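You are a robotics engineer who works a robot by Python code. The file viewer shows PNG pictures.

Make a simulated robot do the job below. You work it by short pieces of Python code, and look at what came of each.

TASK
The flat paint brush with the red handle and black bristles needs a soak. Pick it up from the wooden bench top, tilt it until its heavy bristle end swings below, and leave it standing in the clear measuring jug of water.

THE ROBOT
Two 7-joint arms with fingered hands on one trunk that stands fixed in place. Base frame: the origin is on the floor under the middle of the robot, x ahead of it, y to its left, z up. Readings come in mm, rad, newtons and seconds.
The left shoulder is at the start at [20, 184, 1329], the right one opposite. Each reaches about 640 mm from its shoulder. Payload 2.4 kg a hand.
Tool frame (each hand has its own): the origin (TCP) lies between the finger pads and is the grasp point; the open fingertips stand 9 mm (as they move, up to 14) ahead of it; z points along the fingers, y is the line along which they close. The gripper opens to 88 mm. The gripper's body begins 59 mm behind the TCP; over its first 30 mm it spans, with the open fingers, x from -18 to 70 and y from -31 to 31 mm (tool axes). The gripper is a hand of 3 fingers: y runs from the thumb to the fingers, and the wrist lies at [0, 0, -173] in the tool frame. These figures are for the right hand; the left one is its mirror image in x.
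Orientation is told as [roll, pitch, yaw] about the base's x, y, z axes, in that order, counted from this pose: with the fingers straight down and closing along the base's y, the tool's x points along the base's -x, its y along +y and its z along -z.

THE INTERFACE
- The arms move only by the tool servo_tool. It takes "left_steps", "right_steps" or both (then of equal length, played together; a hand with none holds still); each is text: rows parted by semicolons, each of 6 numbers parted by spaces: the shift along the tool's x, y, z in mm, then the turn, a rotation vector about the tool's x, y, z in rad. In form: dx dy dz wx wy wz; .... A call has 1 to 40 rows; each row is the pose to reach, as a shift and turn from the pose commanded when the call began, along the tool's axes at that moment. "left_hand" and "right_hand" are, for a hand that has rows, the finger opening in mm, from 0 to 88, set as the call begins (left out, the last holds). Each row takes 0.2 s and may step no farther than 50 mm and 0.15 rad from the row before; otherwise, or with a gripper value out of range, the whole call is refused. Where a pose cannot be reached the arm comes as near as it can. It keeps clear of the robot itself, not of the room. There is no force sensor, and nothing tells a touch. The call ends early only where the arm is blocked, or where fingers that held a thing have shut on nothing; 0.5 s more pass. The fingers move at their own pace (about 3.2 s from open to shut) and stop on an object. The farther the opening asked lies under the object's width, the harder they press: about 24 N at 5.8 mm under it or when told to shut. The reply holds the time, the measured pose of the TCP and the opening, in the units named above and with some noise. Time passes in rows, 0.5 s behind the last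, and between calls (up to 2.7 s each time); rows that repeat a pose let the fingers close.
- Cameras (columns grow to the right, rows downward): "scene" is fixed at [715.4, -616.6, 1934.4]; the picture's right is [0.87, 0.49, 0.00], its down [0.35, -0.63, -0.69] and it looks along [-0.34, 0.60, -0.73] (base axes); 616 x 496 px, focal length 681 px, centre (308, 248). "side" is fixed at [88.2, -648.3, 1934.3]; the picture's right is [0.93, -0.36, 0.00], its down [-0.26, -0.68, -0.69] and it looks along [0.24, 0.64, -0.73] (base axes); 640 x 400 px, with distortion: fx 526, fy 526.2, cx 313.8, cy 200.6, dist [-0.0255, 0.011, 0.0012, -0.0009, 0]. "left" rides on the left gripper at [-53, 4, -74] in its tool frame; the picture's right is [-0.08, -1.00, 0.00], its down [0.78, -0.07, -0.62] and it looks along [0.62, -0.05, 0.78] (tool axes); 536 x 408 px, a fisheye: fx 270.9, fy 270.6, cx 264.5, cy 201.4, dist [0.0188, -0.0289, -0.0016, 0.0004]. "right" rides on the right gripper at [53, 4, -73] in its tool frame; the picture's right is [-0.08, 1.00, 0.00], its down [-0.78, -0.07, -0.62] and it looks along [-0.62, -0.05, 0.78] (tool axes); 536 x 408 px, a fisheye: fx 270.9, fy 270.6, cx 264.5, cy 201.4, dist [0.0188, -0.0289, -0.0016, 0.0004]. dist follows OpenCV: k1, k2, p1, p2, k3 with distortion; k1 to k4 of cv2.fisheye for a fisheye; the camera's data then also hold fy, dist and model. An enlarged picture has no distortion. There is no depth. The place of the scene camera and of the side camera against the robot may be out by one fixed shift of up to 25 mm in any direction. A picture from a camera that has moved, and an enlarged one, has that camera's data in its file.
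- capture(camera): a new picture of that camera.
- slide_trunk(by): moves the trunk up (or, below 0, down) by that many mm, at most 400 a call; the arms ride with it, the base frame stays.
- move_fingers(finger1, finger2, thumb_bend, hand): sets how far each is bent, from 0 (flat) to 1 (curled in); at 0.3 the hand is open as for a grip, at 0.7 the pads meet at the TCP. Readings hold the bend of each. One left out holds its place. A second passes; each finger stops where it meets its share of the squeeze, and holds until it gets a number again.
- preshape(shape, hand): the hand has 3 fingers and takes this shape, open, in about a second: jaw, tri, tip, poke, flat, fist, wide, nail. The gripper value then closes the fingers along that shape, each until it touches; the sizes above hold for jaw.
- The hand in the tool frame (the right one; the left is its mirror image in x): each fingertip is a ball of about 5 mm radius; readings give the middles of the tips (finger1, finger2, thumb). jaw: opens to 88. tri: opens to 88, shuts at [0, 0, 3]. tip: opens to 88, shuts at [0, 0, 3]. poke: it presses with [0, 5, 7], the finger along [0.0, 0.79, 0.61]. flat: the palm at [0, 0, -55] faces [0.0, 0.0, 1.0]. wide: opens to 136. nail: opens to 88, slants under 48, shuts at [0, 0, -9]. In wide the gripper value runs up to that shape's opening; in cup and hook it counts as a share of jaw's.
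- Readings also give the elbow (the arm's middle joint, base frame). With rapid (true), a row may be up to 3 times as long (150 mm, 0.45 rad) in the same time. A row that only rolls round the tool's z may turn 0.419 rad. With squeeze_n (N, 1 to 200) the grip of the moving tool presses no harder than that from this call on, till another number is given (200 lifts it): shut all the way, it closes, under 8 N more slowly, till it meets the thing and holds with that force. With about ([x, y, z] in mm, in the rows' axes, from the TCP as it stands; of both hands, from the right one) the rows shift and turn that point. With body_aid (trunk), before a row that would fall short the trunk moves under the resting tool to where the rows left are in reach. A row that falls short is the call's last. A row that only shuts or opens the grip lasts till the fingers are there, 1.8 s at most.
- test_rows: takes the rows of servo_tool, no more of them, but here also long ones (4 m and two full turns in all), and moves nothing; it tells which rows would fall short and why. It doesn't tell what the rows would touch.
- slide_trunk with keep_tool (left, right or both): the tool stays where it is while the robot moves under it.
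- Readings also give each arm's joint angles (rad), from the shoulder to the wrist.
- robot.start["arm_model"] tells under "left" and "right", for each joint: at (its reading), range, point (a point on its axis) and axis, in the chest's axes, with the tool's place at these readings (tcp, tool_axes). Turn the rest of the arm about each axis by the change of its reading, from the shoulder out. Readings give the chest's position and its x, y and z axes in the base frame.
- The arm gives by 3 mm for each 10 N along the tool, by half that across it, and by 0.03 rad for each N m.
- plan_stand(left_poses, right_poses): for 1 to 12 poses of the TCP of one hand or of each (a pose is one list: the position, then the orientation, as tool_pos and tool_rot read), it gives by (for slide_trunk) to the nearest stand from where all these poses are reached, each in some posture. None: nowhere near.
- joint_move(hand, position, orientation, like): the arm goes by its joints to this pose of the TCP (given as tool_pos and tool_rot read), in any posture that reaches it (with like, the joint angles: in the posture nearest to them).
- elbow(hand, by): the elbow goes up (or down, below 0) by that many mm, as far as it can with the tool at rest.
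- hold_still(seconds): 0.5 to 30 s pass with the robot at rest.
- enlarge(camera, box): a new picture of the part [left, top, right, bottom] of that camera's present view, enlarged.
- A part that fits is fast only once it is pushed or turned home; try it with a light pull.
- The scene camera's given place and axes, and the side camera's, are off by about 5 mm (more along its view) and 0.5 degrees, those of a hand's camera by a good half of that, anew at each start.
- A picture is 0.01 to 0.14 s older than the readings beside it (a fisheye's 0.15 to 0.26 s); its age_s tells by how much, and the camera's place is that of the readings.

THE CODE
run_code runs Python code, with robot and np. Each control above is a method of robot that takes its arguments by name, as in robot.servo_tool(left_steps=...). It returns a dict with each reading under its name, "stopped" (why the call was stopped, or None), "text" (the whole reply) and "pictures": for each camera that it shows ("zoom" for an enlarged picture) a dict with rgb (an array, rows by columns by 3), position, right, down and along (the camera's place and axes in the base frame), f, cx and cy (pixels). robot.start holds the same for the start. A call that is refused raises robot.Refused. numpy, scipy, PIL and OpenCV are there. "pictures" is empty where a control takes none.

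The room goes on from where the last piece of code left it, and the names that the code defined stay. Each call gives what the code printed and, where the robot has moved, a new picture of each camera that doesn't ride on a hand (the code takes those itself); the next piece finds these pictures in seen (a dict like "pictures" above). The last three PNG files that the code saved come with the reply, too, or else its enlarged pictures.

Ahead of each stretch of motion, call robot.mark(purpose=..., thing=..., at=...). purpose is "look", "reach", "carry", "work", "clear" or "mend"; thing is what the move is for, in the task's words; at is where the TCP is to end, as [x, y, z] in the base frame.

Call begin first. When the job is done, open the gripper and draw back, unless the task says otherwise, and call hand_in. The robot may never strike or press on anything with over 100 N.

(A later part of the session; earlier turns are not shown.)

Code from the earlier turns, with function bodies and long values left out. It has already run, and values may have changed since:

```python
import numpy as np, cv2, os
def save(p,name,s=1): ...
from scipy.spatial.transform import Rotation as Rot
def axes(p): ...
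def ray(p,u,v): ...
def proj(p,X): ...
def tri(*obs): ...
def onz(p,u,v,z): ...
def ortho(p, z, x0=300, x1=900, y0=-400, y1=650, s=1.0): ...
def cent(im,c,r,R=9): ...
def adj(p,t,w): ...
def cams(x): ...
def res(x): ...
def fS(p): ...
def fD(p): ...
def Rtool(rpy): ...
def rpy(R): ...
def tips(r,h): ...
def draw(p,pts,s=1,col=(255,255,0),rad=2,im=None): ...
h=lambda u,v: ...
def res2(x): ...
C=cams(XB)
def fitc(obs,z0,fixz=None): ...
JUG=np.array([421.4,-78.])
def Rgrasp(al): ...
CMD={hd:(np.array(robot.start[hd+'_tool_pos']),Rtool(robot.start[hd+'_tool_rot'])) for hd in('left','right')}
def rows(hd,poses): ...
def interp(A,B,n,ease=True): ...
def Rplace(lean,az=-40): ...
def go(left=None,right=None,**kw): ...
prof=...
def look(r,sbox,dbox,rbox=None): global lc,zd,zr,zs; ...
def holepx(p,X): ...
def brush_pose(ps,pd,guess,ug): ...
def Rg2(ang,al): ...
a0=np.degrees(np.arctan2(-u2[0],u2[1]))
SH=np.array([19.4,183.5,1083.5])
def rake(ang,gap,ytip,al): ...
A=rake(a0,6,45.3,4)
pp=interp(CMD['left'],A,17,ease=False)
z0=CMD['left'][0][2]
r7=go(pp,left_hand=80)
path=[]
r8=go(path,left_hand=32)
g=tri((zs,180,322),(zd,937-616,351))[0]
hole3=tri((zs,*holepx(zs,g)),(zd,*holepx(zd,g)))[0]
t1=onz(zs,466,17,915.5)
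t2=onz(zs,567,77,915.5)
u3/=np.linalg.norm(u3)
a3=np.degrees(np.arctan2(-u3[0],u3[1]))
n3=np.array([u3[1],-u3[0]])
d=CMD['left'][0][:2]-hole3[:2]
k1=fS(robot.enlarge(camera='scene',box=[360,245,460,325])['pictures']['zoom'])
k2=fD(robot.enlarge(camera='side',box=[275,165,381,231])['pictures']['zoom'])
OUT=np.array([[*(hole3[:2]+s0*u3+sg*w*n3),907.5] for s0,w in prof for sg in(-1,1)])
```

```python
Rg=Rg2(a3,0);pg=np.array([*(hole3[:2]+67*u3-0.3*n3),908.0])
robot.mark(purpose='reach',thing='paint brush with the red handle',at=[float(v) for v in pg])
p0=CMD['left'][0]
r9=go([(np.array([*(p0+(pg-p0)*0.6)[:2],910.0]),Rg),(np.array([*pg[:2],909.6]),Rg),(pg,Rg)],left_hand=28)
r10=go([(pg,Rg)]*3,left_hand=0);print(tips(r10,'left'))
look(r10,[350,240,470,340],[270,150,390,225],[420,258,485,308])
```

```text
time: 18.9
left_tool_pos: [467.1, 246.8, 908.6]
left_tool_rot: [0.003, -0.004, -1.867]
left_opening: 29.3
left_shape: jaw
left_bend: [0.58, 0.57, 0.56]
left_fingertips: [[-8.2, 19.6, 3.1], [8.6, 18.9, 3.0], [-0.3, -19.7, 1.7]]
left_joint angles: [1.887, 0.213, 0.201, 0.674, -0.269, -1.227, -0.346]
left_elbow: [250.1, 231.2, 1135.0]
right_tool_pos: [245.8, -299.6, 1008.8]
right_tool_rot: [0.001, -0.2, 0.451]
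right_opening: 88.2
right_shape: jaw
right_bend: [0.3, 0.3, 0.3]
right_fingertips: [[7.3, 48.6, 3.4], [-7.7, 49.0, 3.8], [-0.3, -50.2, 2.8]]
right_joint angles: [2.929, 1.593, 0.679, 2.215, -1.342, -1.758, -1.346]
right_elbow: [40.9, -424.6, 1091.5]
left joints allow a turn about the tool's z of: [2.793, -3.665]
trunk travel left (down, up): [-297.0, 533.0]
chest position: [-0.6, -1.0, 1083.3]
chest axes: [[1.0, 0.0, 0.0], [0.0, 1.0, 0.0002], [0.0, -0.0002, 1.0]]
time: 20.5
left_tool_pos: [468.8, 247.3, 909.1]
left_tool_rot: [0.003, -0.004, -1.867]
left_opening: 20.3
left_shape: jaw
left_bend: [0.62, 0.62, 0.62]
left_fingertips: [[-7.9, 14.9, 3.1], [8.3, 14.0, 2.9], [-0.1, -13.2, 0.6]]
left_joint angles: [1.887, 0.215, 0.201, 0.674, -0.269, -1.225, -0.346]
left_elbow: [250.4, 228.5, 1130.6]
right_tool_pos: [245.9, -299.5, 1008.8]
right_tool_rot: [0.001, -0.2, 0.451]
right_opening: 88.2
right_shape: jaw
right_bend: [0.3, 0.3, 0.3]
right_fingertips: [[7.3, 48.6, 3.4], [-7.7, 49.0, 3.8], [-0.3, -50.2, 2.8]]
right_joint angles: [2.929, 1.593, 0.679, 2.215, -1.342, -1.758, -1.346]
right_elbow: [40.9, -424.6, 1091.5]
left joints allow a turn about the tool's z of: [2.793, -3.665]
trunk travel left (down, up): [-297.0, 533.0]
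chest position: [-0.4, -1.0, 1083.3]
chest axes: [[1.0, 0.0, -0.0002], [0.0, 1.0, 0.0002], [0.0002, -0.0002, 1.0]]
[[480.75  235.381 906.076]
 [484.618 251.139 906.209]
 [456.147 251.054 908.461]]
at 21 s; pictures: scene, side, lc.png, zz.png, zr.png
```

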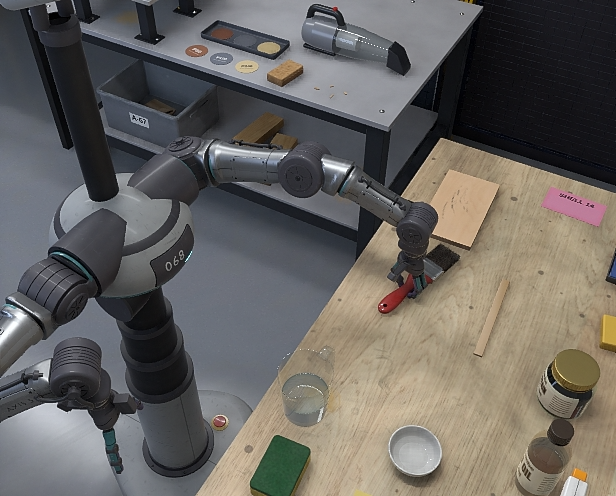

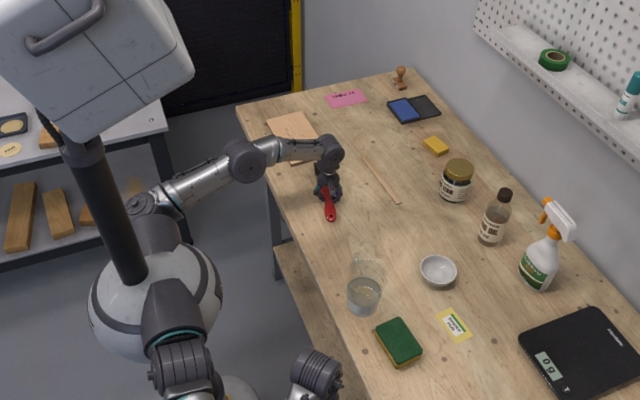

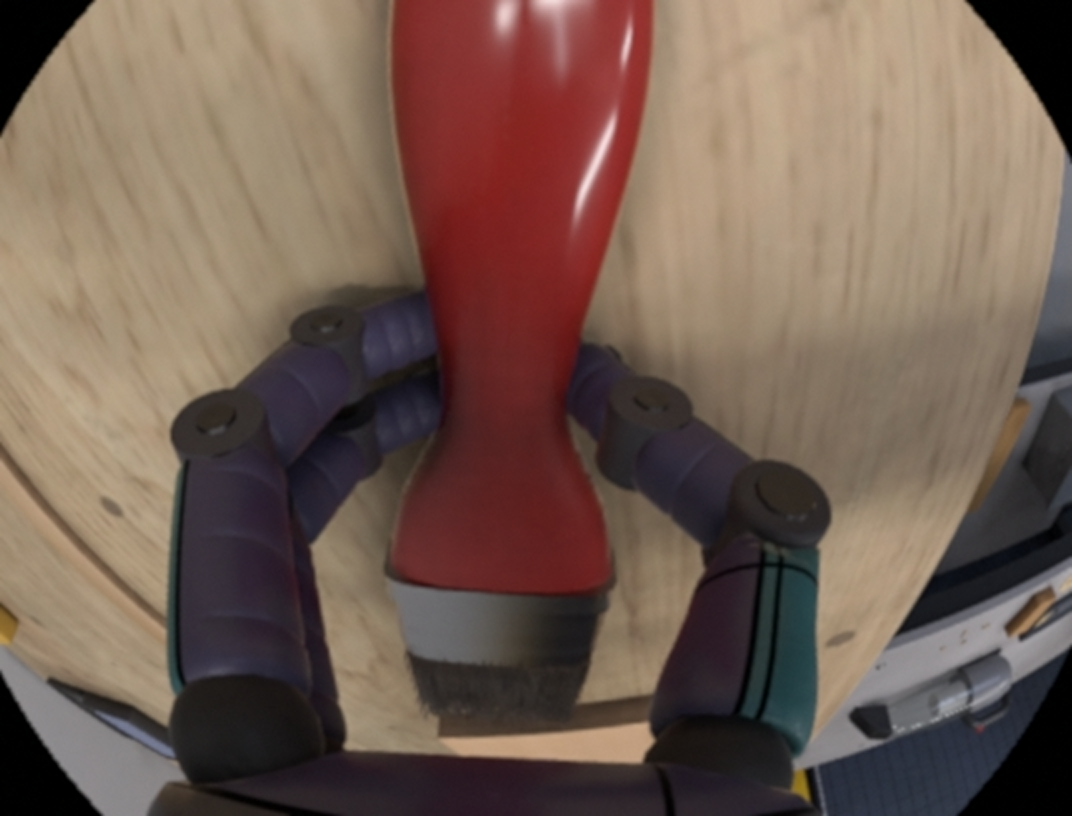

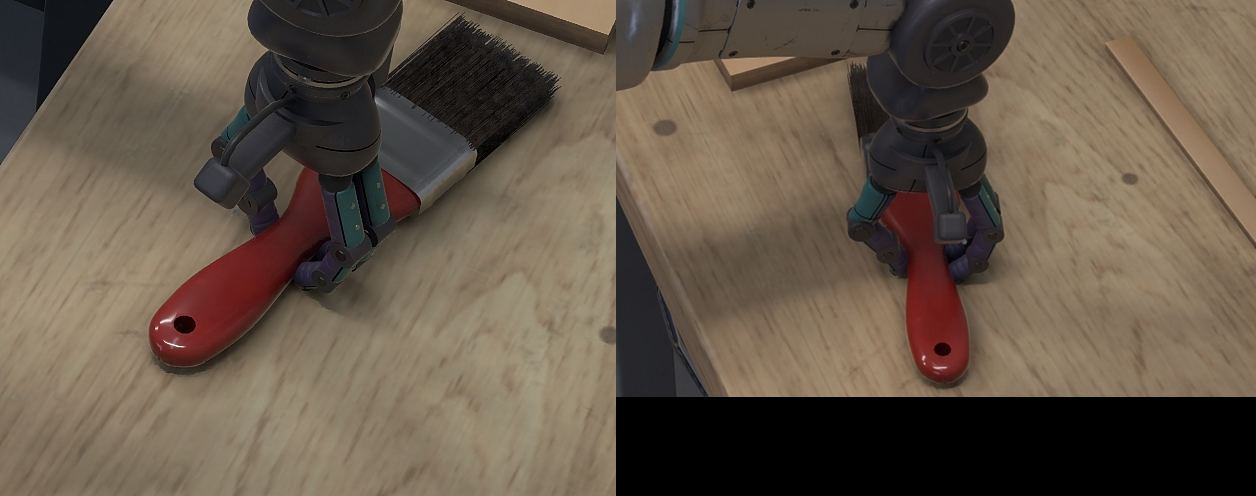

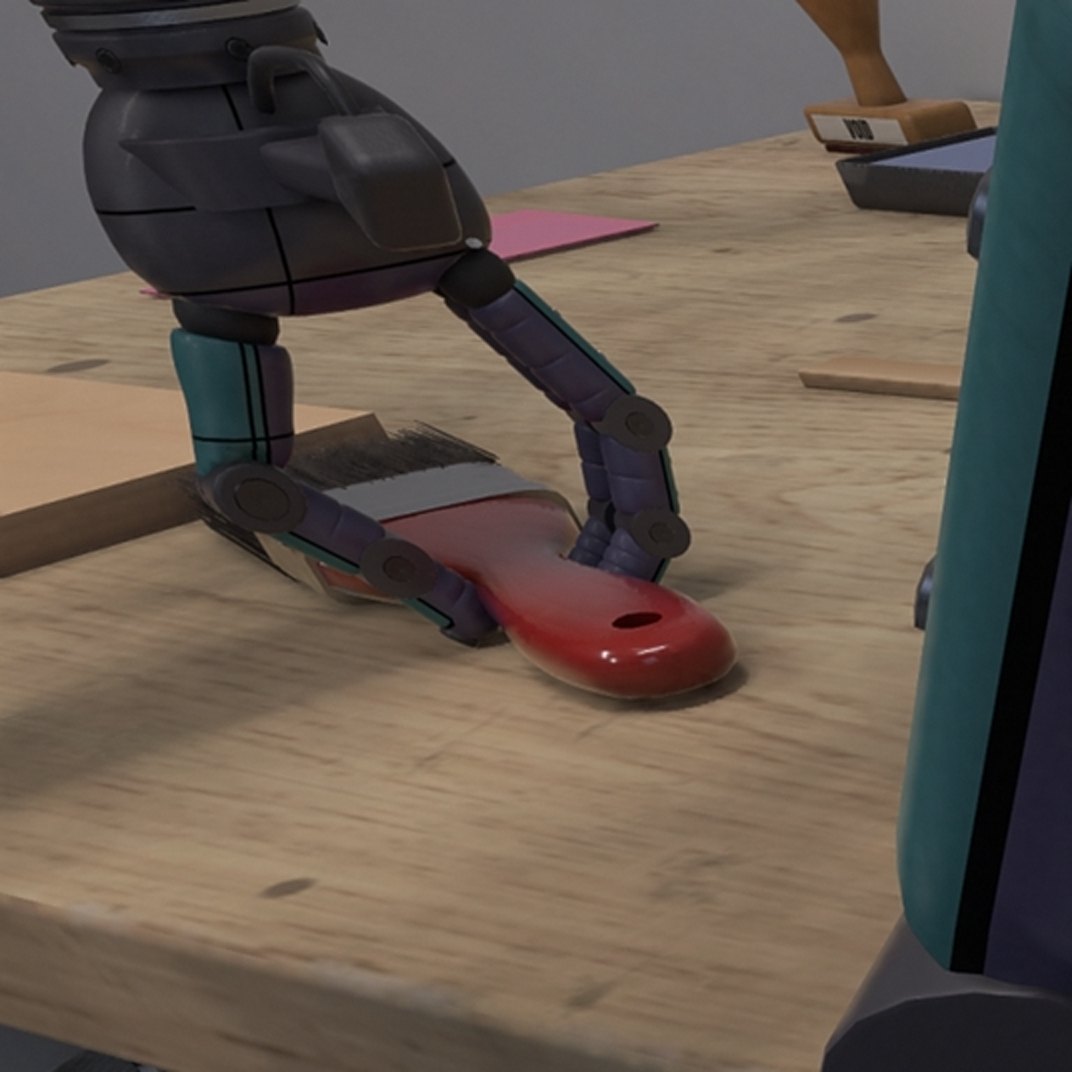

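```python
lgrip=lc
robot.mark(purpose='carry',thing='paint brush with the red handle',at=[448.,-108.,1042.])
r11=go([(pg+[0,0,dz],Rg) for dz in(3,8,14,18)]);print(tips(r11,'left'))
look(r11,[350,235,470,335],[270,145,390,220],[420,262,485,312])
```

```text
time: 21.7
left_tool_pos: [467.1, 247.2, 926.1]
left_tool_rot: [0.001, -0.005, -1.867]
left_opening: 20.2
left_shape: jaw
left_bend: [0.62, 0.62, 0.62]
left_fingertips: [[-7.9, 14.9, 3.1], [8.3, 14.0, 2.9], [-0.1, -13.2, 0.6]]
left_joint angles: [1.925, 0.215, 0.197, 0.672, -0.269, -1.267, -0.346]
left_elbow: [249.7, 228.6, 1141.0]
right_tool_pos: [246.0, -299.4, 1008.8]
right_tool_rot: [0.001, -0.2, 0.451]
right_opening: 88.2
right_shape: jaw
right_bend: [0.3, 0.3, 0.3]
right_fingertips: [[7.3, 48.6, 3.4], [-7.7, 49.0, 3.8], [-0.3, -50.2, 2.8]]
right_joint angles: [2.929, 1.593, 0.679, 2.215, -1.342, -1.758, -1.346]
right_elbow: [40.9, -424.6, 1091.5]
left joints allow a turn about the tool's z of: [2.793, -3.665]
trunk travel left (down, up): [-297.0, 533.0]
chest position: [-0.3, -0.8, 1083.3]
chest axes: [[1.0, 0.0, -0.0003], [0.0, 1.0, 0.0], [0.0003, 0.0, 1.0]]
[[479.044 235.279 923.054]
 [482.912 251.037 923.173]
 [454.445 250.954 925.487]]
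at 22 s; pictures: scene, side, lc.png, zz.png, zr.png
```

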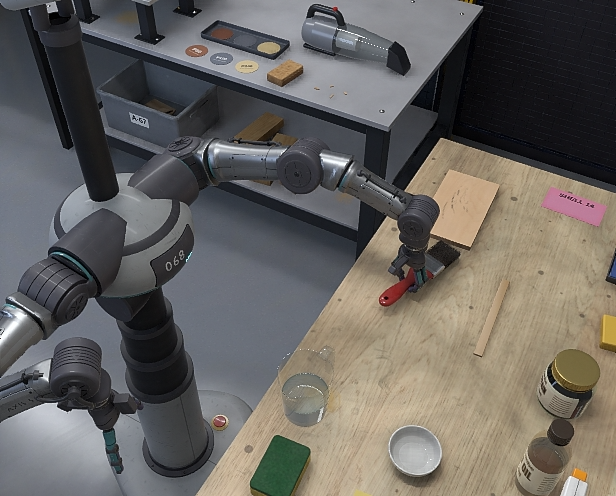

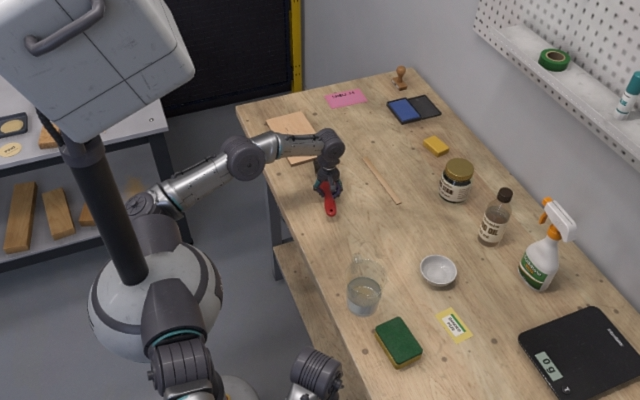

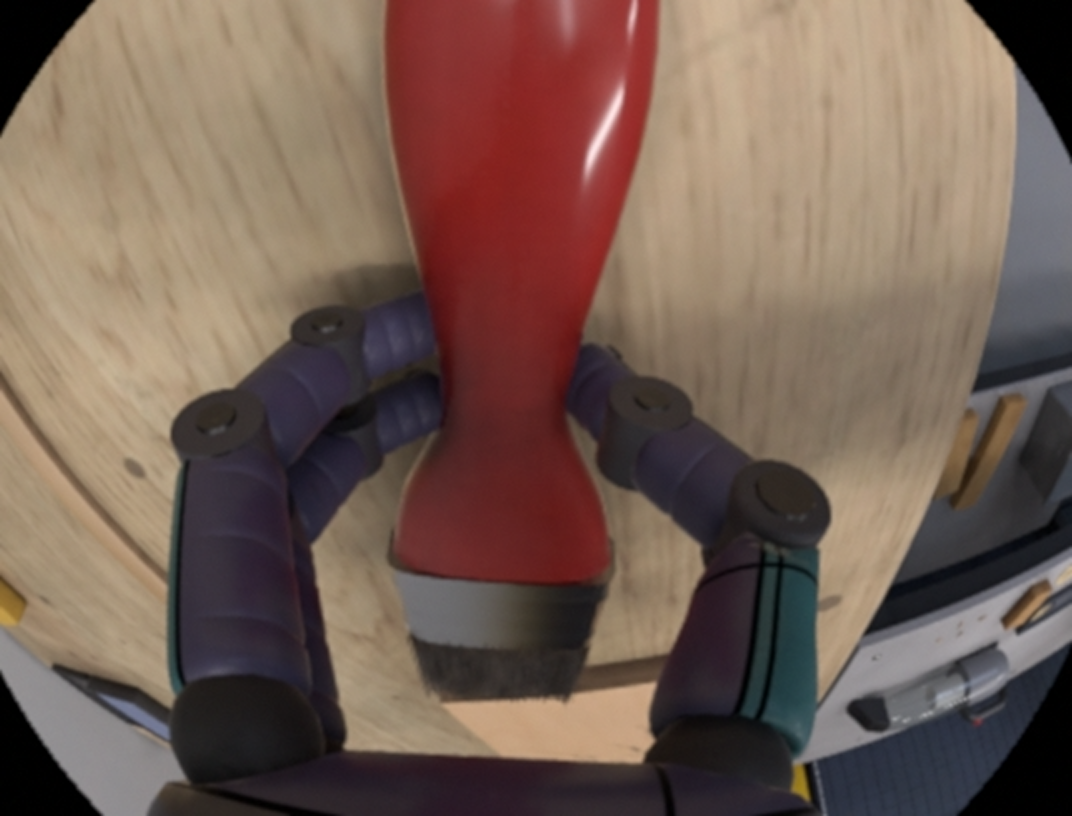

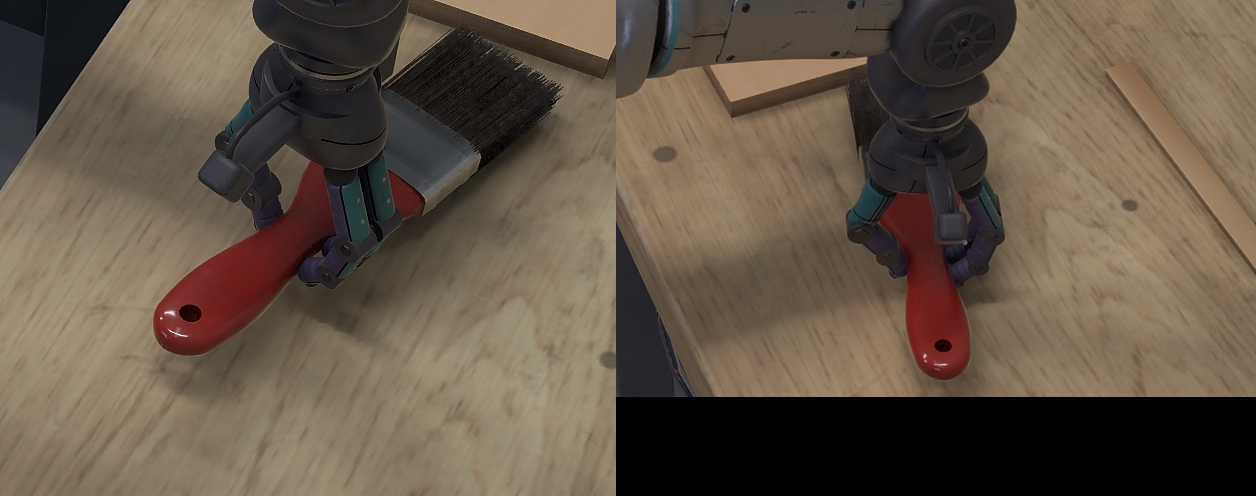

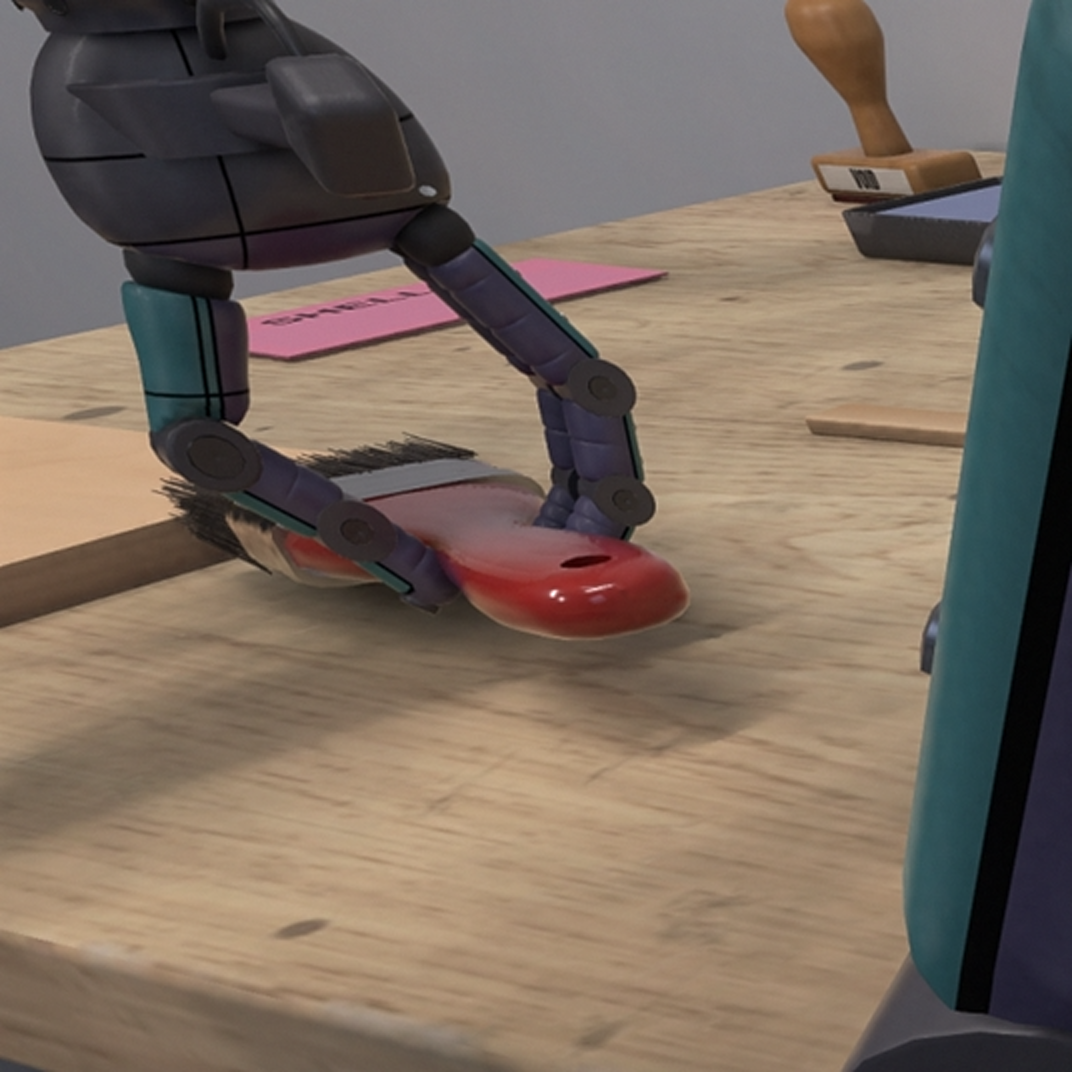

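```python
g=tri((zs,190,313),(zd,943-616,345))[0]
ho=tri((zs,*holepx(zs,g)),(zd,*holepx(zd,g)))[0]
p0,Ra=CMD['left'];print(ho,Ra.T@(ho-p0))
print(Ra.T@(onz(zs,460,27,927)-p0),Ra.T@(onz(zs,563,83,927)-p0))
from scipy.interpolate import PchipInterpolator as PC
az0=a3-90
print(np.round(Rplace(90,az0)-Ra,3))
# key: t, x,y,z, lean, az
K=np.array([[0,*p0,90,az0],[0.25,452,215,1010,65,az0+6],[0.5,440,140,1100,36,az0+22],[0.75,430,35,1172,16,-62],[1,*(JUG+[14,-10]),1185,10,-42]])
def pathK(K,n):
    f=PC(K[:,0],K[:,1:]);t=np.arange(1,n+1)/n;t=0.5*t+0.5*(3*t**2-2*t**3)
    return [(v[:3],Rplace(v[3],v[4])) for v in f(t)]
P1=pathK(K,22)
for p,R in P1: print(p,'tip',p+R@[146,0,8],'wrist',round(np.linalg.norm(p-173*R[:,2]-SH)))
print(robot.test_rows(left_steps=rows('left',P1+[(np.array([450,-104,1042.]),Rplace(26,-42))]))['text'])
```

```text
[451.098 183.157 935.805] [-65.999   2.111  -9.805]
[137.179 -26.042  -1.   ] [142.181  22.994  -1.   ]
[[ 0.  0. -0.]
 [ 0.  0. -0.]
 [-0.  0.  0.]]
[466.395 245.539 934.37 ] tip [508.282 384.921 920.289] wrist 455
[464.164 243.075 944.661] tip [504.809 381.859 923.049] wrist 457
[461.654 239.26  956.736] tip [500.185 376.976 926.248] wrist 459
[458.944 233.942 970.455] tip [494.391 369.875 929.888] wrist 461
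[456.116 227.121 985.677] tip [487.543 360.25  934.016] wrist 463
[ 453.257  218.964 1002.253] tip [479.917 347.937 938.731] wrist 465
[ 450.445  209.246 1020.183] tip [471.6   332.328 944.135] wrist 466
[ 447.713  195.757 1039.814] tip [461.674 310.564 950.346] wrist 464
[ 445.068  178.943 1060.373] tip [451.119 283.013 957.841] wrist 459
[ 442.503  159.915 1080.812] tip [441.238 251.541 966.869] wrist 449
[ 440.  140. 1100.] tip [432.952 219.031 977.181] wrist 436
[ 437.21   118.879 1119.411] tip [425.753 185.184 989.594] wrist 420
[ 434.243   95.892 1139.186] tip [ 419.932  149.082 1003.738] wrist 401
[ 431.736   71.969 1156.343] tip [ 416.34   113.334 1016.944] wrist 382
[ 430.238   48.021 1168.317] tip [ 414.873   80.295 1026.535] wrist 366
[ 430.026   24.788 1173.926] tip [ 414.818   51.238 1030.925] wrist 355
[ 430.299    2.181 1177.729] tip [ 415.629   23.988 1033.892] wrist 347
[ 430.889  -19.501 1180.706] tip [ 416.982   -1.435 1036.276] wrist 343
[ 431.778  -39.809 1182.832] tip [ 418.557  -24.519 1038.017] wrist 343
[ 432.902  -58.292 1184.162] tip [ 420.091  -44.878 1039.124] wrist 345
[ 434.155  -74.502 1184.824] tip [ 421.405  -62.222 1039.681] wrist 350
[ 435.4  -88.  1185. ] tip [ 422.414  -76.307 1039.829] wrist 355
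every row is in reach
left fingertips at the last pose, as now bent (base frame): [[463.0, -97.0, 1049.0], [458.0, -93.0, 1034.0], [441.0, -114.0, 1042.0]]
at 22 s; pictures: scene, side
```

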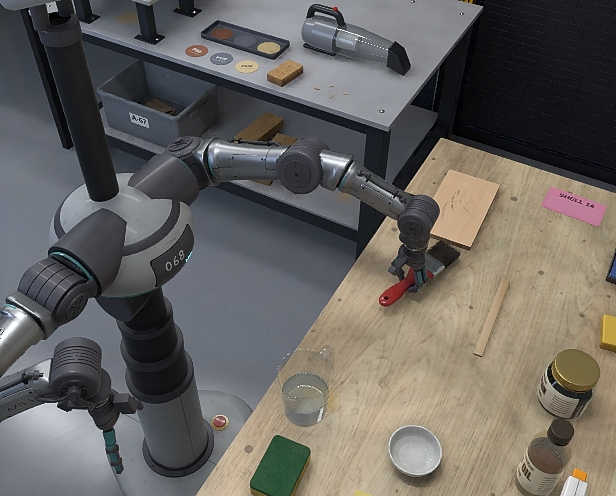

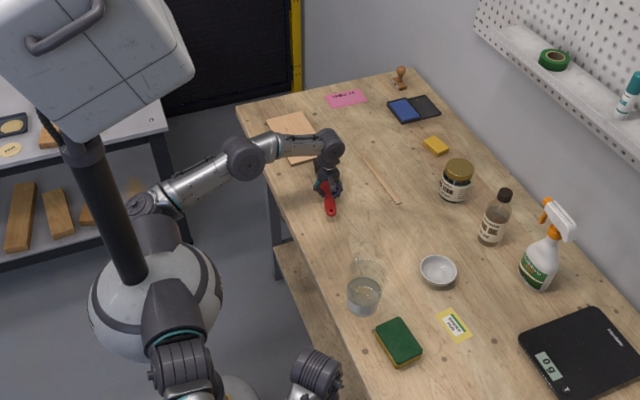

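```python
K=np.array([[0,*p0,90,az0],[0.25,434,200,1012,64,az0+8],[0.5,425,125,1102,35,az0+25],[0.75,428,28,1172,15,-60],[1,*(JUG+[11,-10]),1185,9,-42]])
P1=pathK(K,21)
print([round(np.linalg.norm(p-173*R[:,2]-SH)) for p,R in P1])
t=robot.test_rows(left_steps=rows('left',P1))['text'];print(t)
if t.startswith('every'):
    r12=go(P1)
    print(proj(C['S'],[P1[-1][0],[*JUG,901]]),proj(C['D'],[P1[-1][0],[*JUG,901]]))
    look(r12,[220,235,420,435],[290,170,470,325])
```

```text
[452, 450, 448, 447, 445, 444, 443, 438, 429, 418, 405, 390, 375, 361, 350, 343, 339, 339, 342, 346, 351]
every row is in reach
left fingertips at the last pose, as now bent (base frame): [[444.0, -79.0, 1193.0], [442.0, -78.0, 1177.0], [423.0, -98.0, 1186.0]]
time: 26.4
left_tool_pos: [431.3, -87.3, 1185.0]
left_tool_rot: [0.009, -1.42, -0.742]
left_opening: 20.2
left_shape: jaw
left_bend: [0.62, 0.63, 0.62]
left_fingertips: [[-7.9, 14.9, 3.1], [8.3, 14.0, 2.9], [-0.1, -13.2, 0.6]]
left_joint angles: [2.307, 0.262, 1.171, 1.665, 0.654, 0.449, 0.124]
left_elbow: [205.4, 224.9, 1235.2]
right_tool_pos: [246.0, -299.4, 1008.8]
right_tool_rot: [0.001, -0.2, 0.451]
right_opening: 88.2
right_shape: jaw
right_bend: [0.3, 0.3, 0.3]
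right_fingertips: [[7.3, 48.6, 3.4], [-7.7, 49.0, 3.8], [-0.3, -50.2, 2.8]]
right_joint angles: [2.929, 1.593, 0.679, 2.215, -1.342, -1.758, -1.346]
right_elbow: [40.9, -424.6, 1091.5]
left joints allow a turn about the tool's z of: [5.411, -4.189]
trunk travel left (down, up): [-297.0, 533.0]
chest position: [-0.4, -0.9, 1083.3]
chest axes: [[1.0, 0.0, -0.0002], [0.0, 1.0, 0.0], [0.0002, 0.0, 1.0]]
[[309.618 310.204]
 [304.809 408.487]] [[380.387 223.454]
 [362.296 303.449]]
at 26 s; pictures: scene, side, lc.png, zz.png
```

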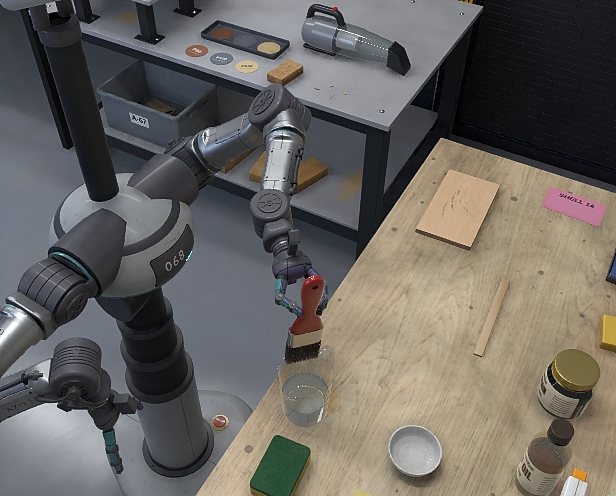

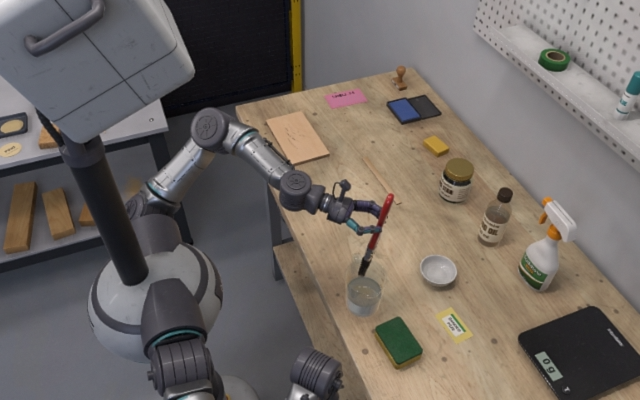

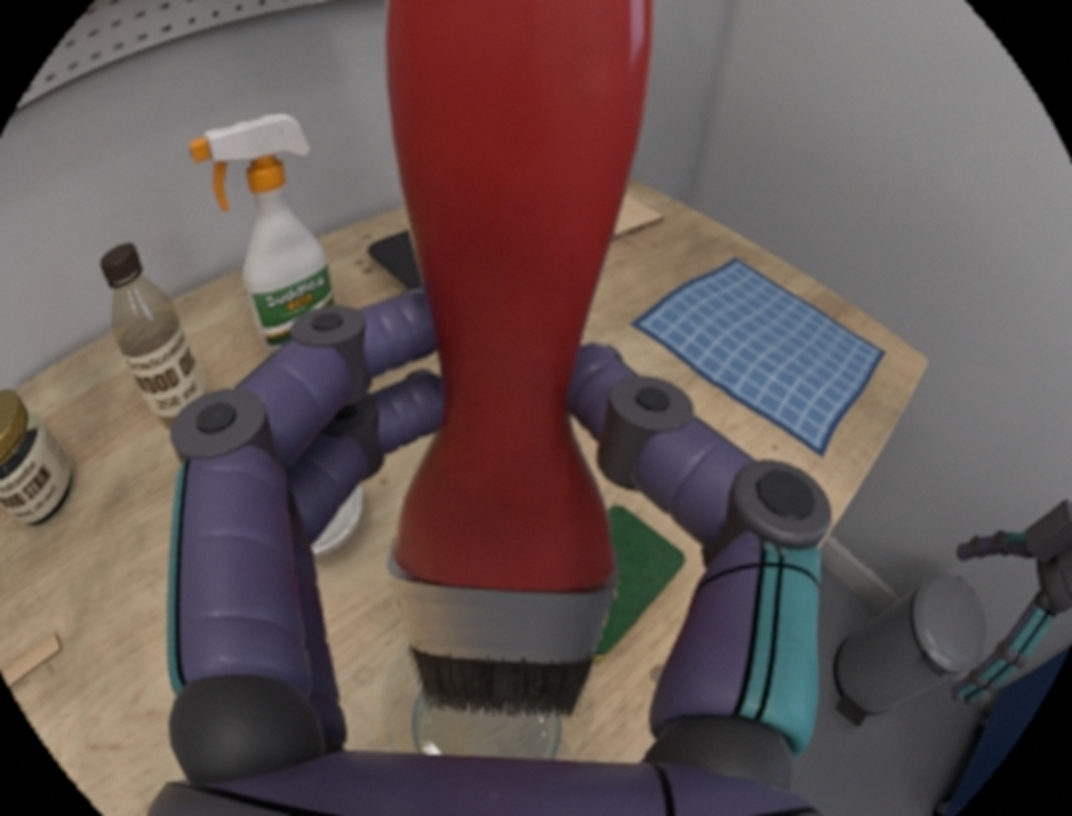

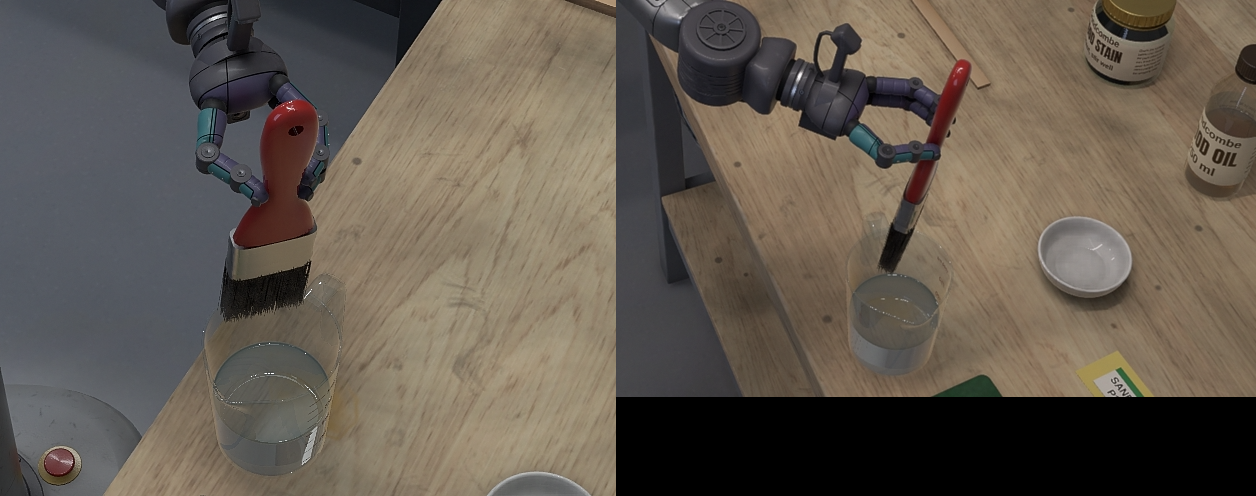

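```python
m1=fS(robot.enlarge(camera='scene',box=[250,270,360,375])['pictures']['zoom']);m2=fD(robot.enlarge(camera='side',box=[320,185,430,290])['pictures']['zoom'])
p0,Ra=CMD['left']
# brush model in its own frame: s along, t across, w thickness
BM=np.array([[s0,sg*w,0] for s0,w in prof for sg in(-1,1)]+[[s0,sg*25.5,w] for s0 in(123,157) for sg in(-1,1) for w in(-8,8)]+[[211,sg*25,w] for sg in(-1,0,1) for w in(-5,5)]+[[0,0,7],[-15,0,0]],float)
def b2t(q):
    return Rot.from_rotvec(q[3:]).as_matrix(),np.array(q[:3])
def bworld(q,pose,pts=BM):
    Rb,tb=b2t(q);return pose[0]+((pts-[67,0,0])@Rb.T+tb)@pose[1].T
q=np.array([1,0,-0.5,0,-0.015,-0.025])
pose=(np.array(r12['left_tool_pos'])*0.5+p0*0.5,Rtool(r12['left_tool_rot']))
W=np.vstack([bworld(q,pose)])
save(draw(m1,W,2),'m1.png');save(draw(m2,W,2),'m2.png')
zr=robot.enlarge(camera='right',box=[300,220,420,370])['pictures']['zoom'];save(zr['rgb'][::-1,::-1],'zr.png',2)
```

```text
at 26 s; pictures: m1.png, m2.png, zr.png
```

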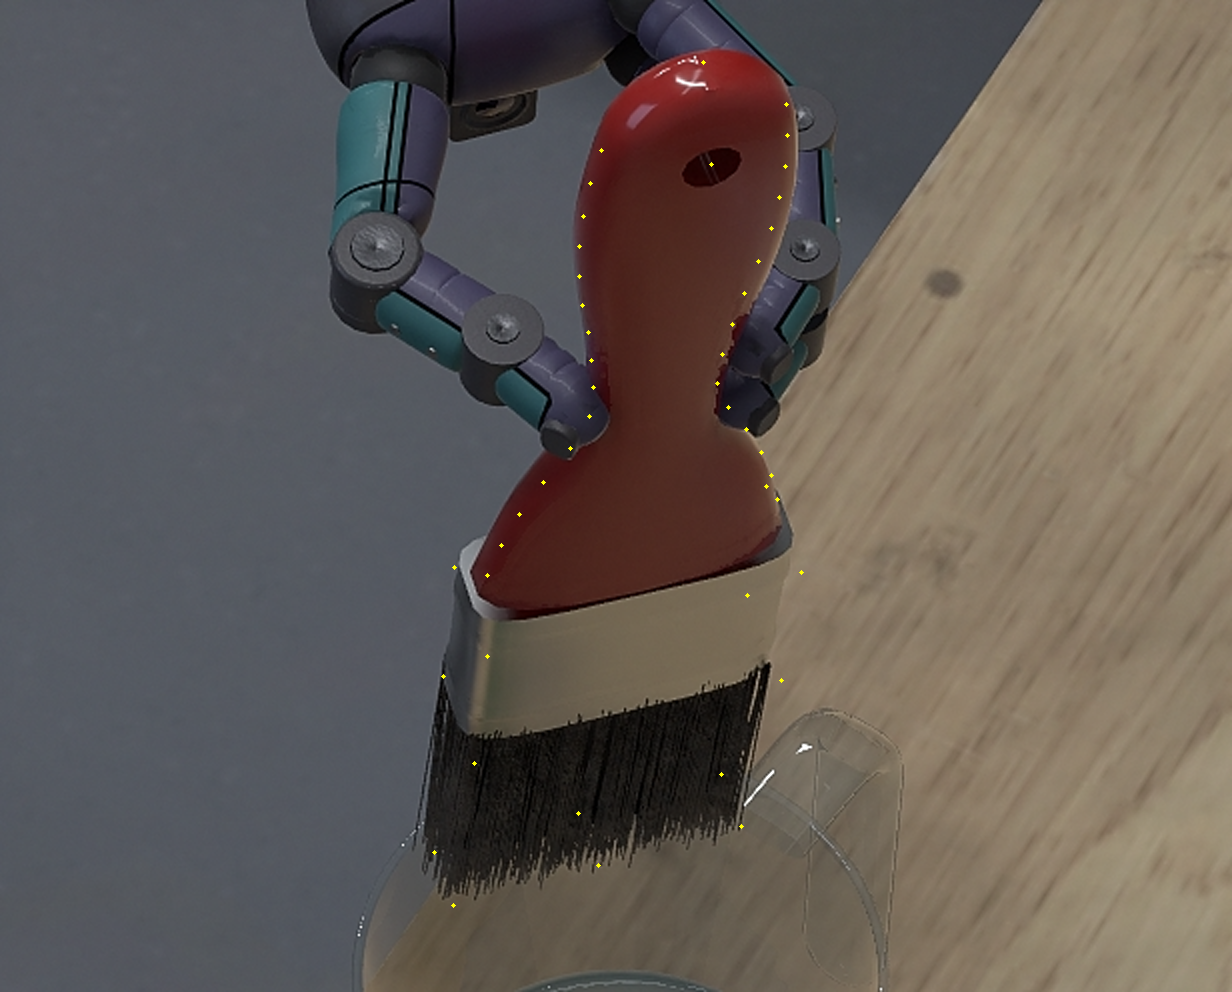

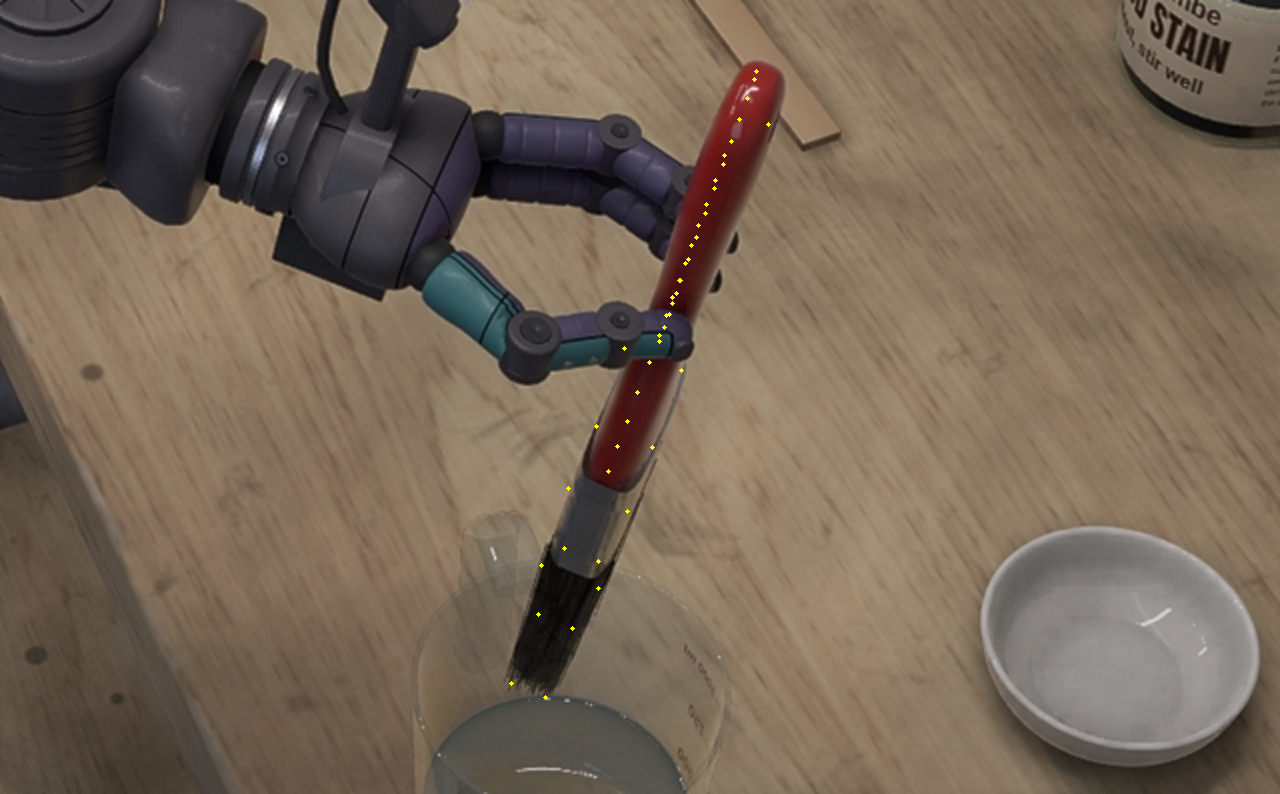

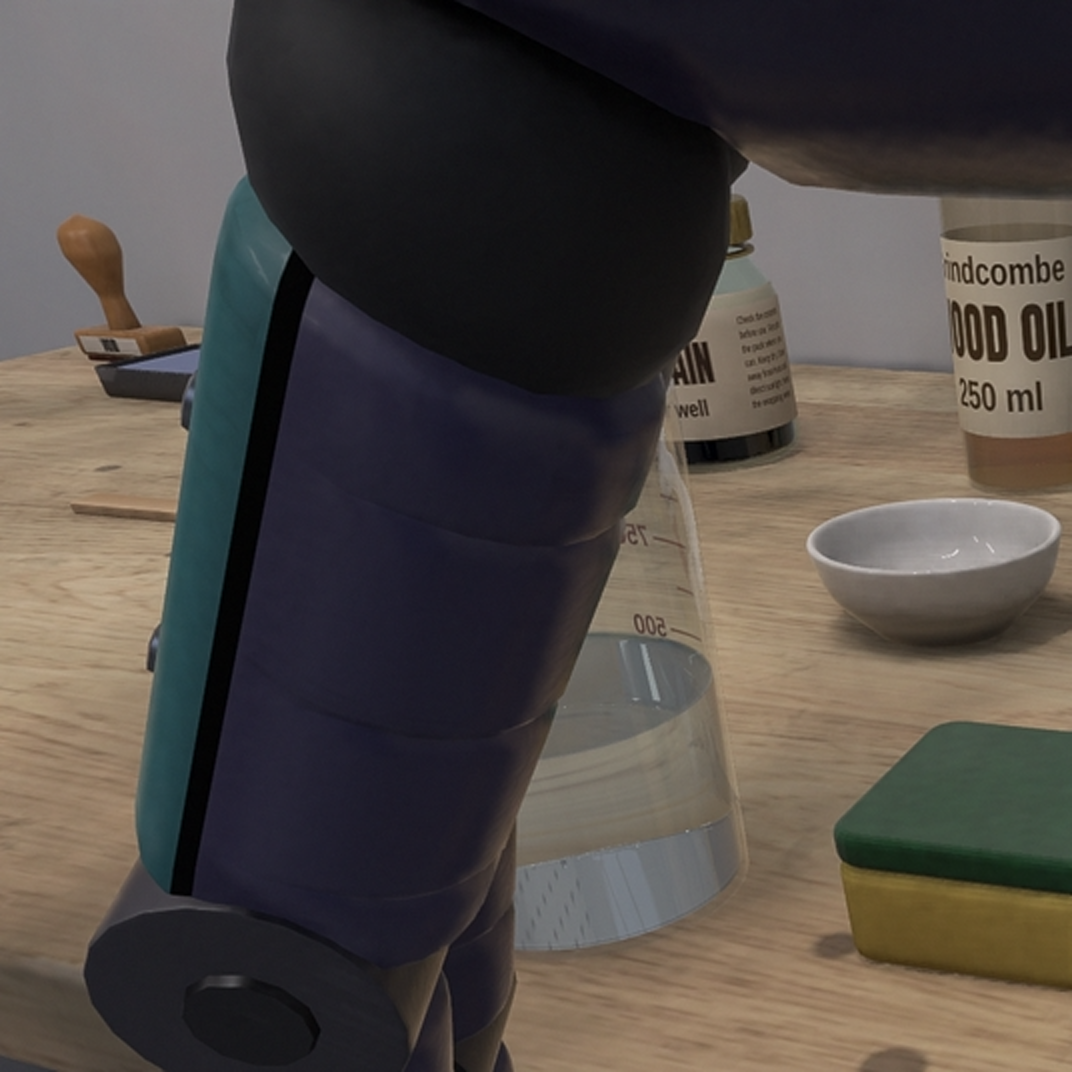

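```python
q=np.array([0.5,-0.3,0,0.07,-0.015,-0.032]);Rb,tb=b2t(q)
AZ=-38;dv=np.array([np.cos(np.radians(AZ)),np.sin(np.radians(AZ)),0])
def tool_for(d,z,lean):
    R=Rplace(lean,AZ)@Rb.T;tip=np.array([*JUG,z])+d*dv
    return tip-R@(Rb@[143,0,0]+tb),R
tip0=bworld(q,CMD['left'],np.array([[210.,0,0]]))[0];print(tip0,(tip0[:2]-JUG)@dv[:2])
th=np.linspace(0,2*np.pi,24,endpoint=False)
SURF=[[s0,np.interp(s0,*np.array(prof).T)*np.sign(np.cos(a))*abs(np.cos(a))**.7,6.7*np.sign(np.sin(a))*abs(np.sin(a))**.7] for s0 in range(60,122,2) for a in th]
SURF+=[[s0,sg*25,w*(8.5 if s0<157 else 7)] for s0 in range(122,211,2) for sg in(-1,1) for w in(-1,1)];SURF=np.array(SURF,float)
def clear(pose):
    W=bworld(q,pose,SURF);m=W[:,2]<1011
    if not m.any(): return None
    g=np.interp(W[m,2],[904,950,1010],[35.5,38.6,43])-np.hypot(*(W[m,:2]-JUG).T);i=np.argmin(g)
    return round(g[i],1),round(W[m][i,2]),round(W[:,2].min(),1)
n=14;P2=[]
s0=tool_for((tip0[:2]-JUG)@dv[:2],tip0[2],8.2)
for i in range(1,n+1):
    t=i/n;k=0.35*(1-(1-t)**2)+0.65*(3*t*t-2*t**3);kl=np.clip((t-0.3)/0.7,0,1);kl=0.5*kl+0.5*(3*kl**2-2*kl**3)
    p,R=tool_for(np.interp(kl,[0,1],[(tip0[:2]-JUG)@dv[:2],-15]),tip0[2]+(907.5-tip0[2])*k,8.2+(24-8.2)*kl)
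    w=max(0,1-i/4);p=p+w*(CMD['left'][0]-s0[0]);R=Rot.from_rotvec(w*Rot.from_matrix(CMD['left'][1]@s0[1].T).as_rotvec()).as_matrix()@R
    P2.append((p,R));print(p,clear((p,R)))
print(robot.test_rows(left_steps=rows('left',P2))['text'])
```

```text
[ 413.874  -77.975 1043.045] -5.946497013849149
[ 432.552  -87.677 1177.203] None
[ 432.704  -87.355 1167.578] None
[ 432.856  -87.032 1156.51 ] None
[ 433.008  -86.71  1144.386] (np.float64(14.4), 1003, np.float64(1001.3))
[ 434.199  -87.64  1131.27 ] (np.float64(13.3), 991, np.float64(988.4))
[ 436.229  -89.226 1117.594] (np.float64(11.9), 978, np.float64(975.2))
[ 438.709  -91.164 1103.776] (np.float64(10.5), 965, np.float64(962.0))
[ 441.48   -93.328 1090.197] (np.float64(9.1), 953, np.float64(949.2))
[ 444.381  -95.595 1077.261] (np.float64(7.7), 941, np.float64(937.3))
[ 447.259  -97.844 1065.405] (np.float64(6.4), 931, np.float64(926.7))
[ 449.968  -99.96  1055.099] (np.float64(5.2), 922, np.float64(917.7))
[ 452.369 -101.836 1046.845] (np.float64(4.2), 916, np.float64(910.8))
[ 454.334 -103.371 1041.168] (np.float64(3.5), 912, np.float64(906.3))
[ 455.742 -104.471 1038.608] (np.float64(3.0), 910, np.float64(904.7))
every row is in reach
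left fingertips at the last pose, as now bent (base frame): [[468.0, -96.0, 1046.0], [462.0, -92.0, 1032.0], [448.0, -115.0, 1038.0]]
at 26 s; pictures: scene, side
```

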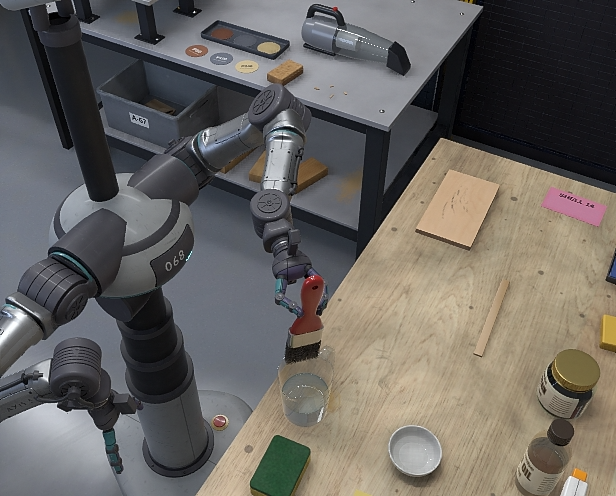

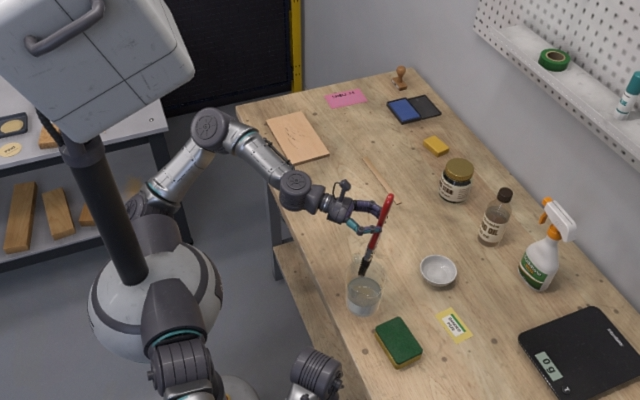

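```python
lfree=lc
robot.mark(purpose='carry',thing='paint brush with the red handle',at=[float(v) for v in P2[-1][0]])
r13=go(P2)
def circ(r,z,c=JUG): a=np.linspace(0,2*np.pi,36,endpoint=False);return np.stack([c[0]+r*np.cos(a),c[1]+r*np.sin(a),np.full(36,z)],1)
def lookjug(W=None):
    global m1,m2,lc,zr
    m1=fS(robot.enlarge(camera='scene',box=[250,320,380,435])['pictures']['zoom']);m2=fD(robot.enlarge(camera='side',box=[320,230,430,322])['pictures']['zoom'])
    J=np.vstack([circ(44.3,1010),circ(38,901,JUG+[0,1])])
    if W is not None: J=np.vstack([J,W])
    save(draw(m1,J,2,rad=1),'m1.png');save(draw(m2,J,2,rad=1),'m2.png')
    lc=robot.capture(camera='left')['pictures']['left']
    zr=robot.enlarge(camera='right',box=[325,230,405,320])['pictures']['zoom']
    im=np.zeros((536,1072,3),np.uint8);im[:408,:536]=lc['rgb'];zz=zr['rgb'][::-1,::-1];im[:zz.shape[0],536:536+zz.shape[1]]=zz;save(im,'lr.png')
lookjug(bworld(q,CMD['left']))
```

```text
time: 29.5
left_tool_pos: [455.8, -104.9, 1038.7]
left_tool_rot: [0.139, -1.14, -0.738]
left_opening: 20.2
left_shape: jaw
left_bend: [0.62, 0.63, 0.62]
left_fingertips: [[-7.9, 14.9, 3.1], [8.3, 14.0, 2.9], [-0.1, -13.2, 0.6]]
left_joint angles: [2.105, 0.024, 1.011, 1.55, 0.712, 0.576, 0.117]
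left_elbow: [233.3, 169.1, 1194.8]
right_tool_pos: [246.0, -299.5, 1008.8]
right_tool_rot: [0.001, -0.2, 0.451]
right_opening: 88.2
right_shape: jaw
right_bend: [0.3, 0.3, 0.3]
right_fingertips: [[7.3, 48.6, 3.4], [-7.7, 49.0, 3.8], [-0.3, -50.2, 2.8]]
right_joint angles: [2.929, 1.593, 0.679, 2.215, -1.342, -1.758, -1.346]
right_elbow: [40.9, -424.6, 1091.5]
left joints allow a turn about the tool's z of: [4.538, -4.363]
trunk travel left (down, up): [-297.0, 533.0]
chest position: [-0.3, -0.9, 1083.3]
chest axes: [[1.0, 0.0, -0.0003], [0.0, 1.0, 0.0001], [0.0003, -0.0001, 1.0]]
at 30 s; pictures: scene, side, m1.png, m2.png, lr.png
```

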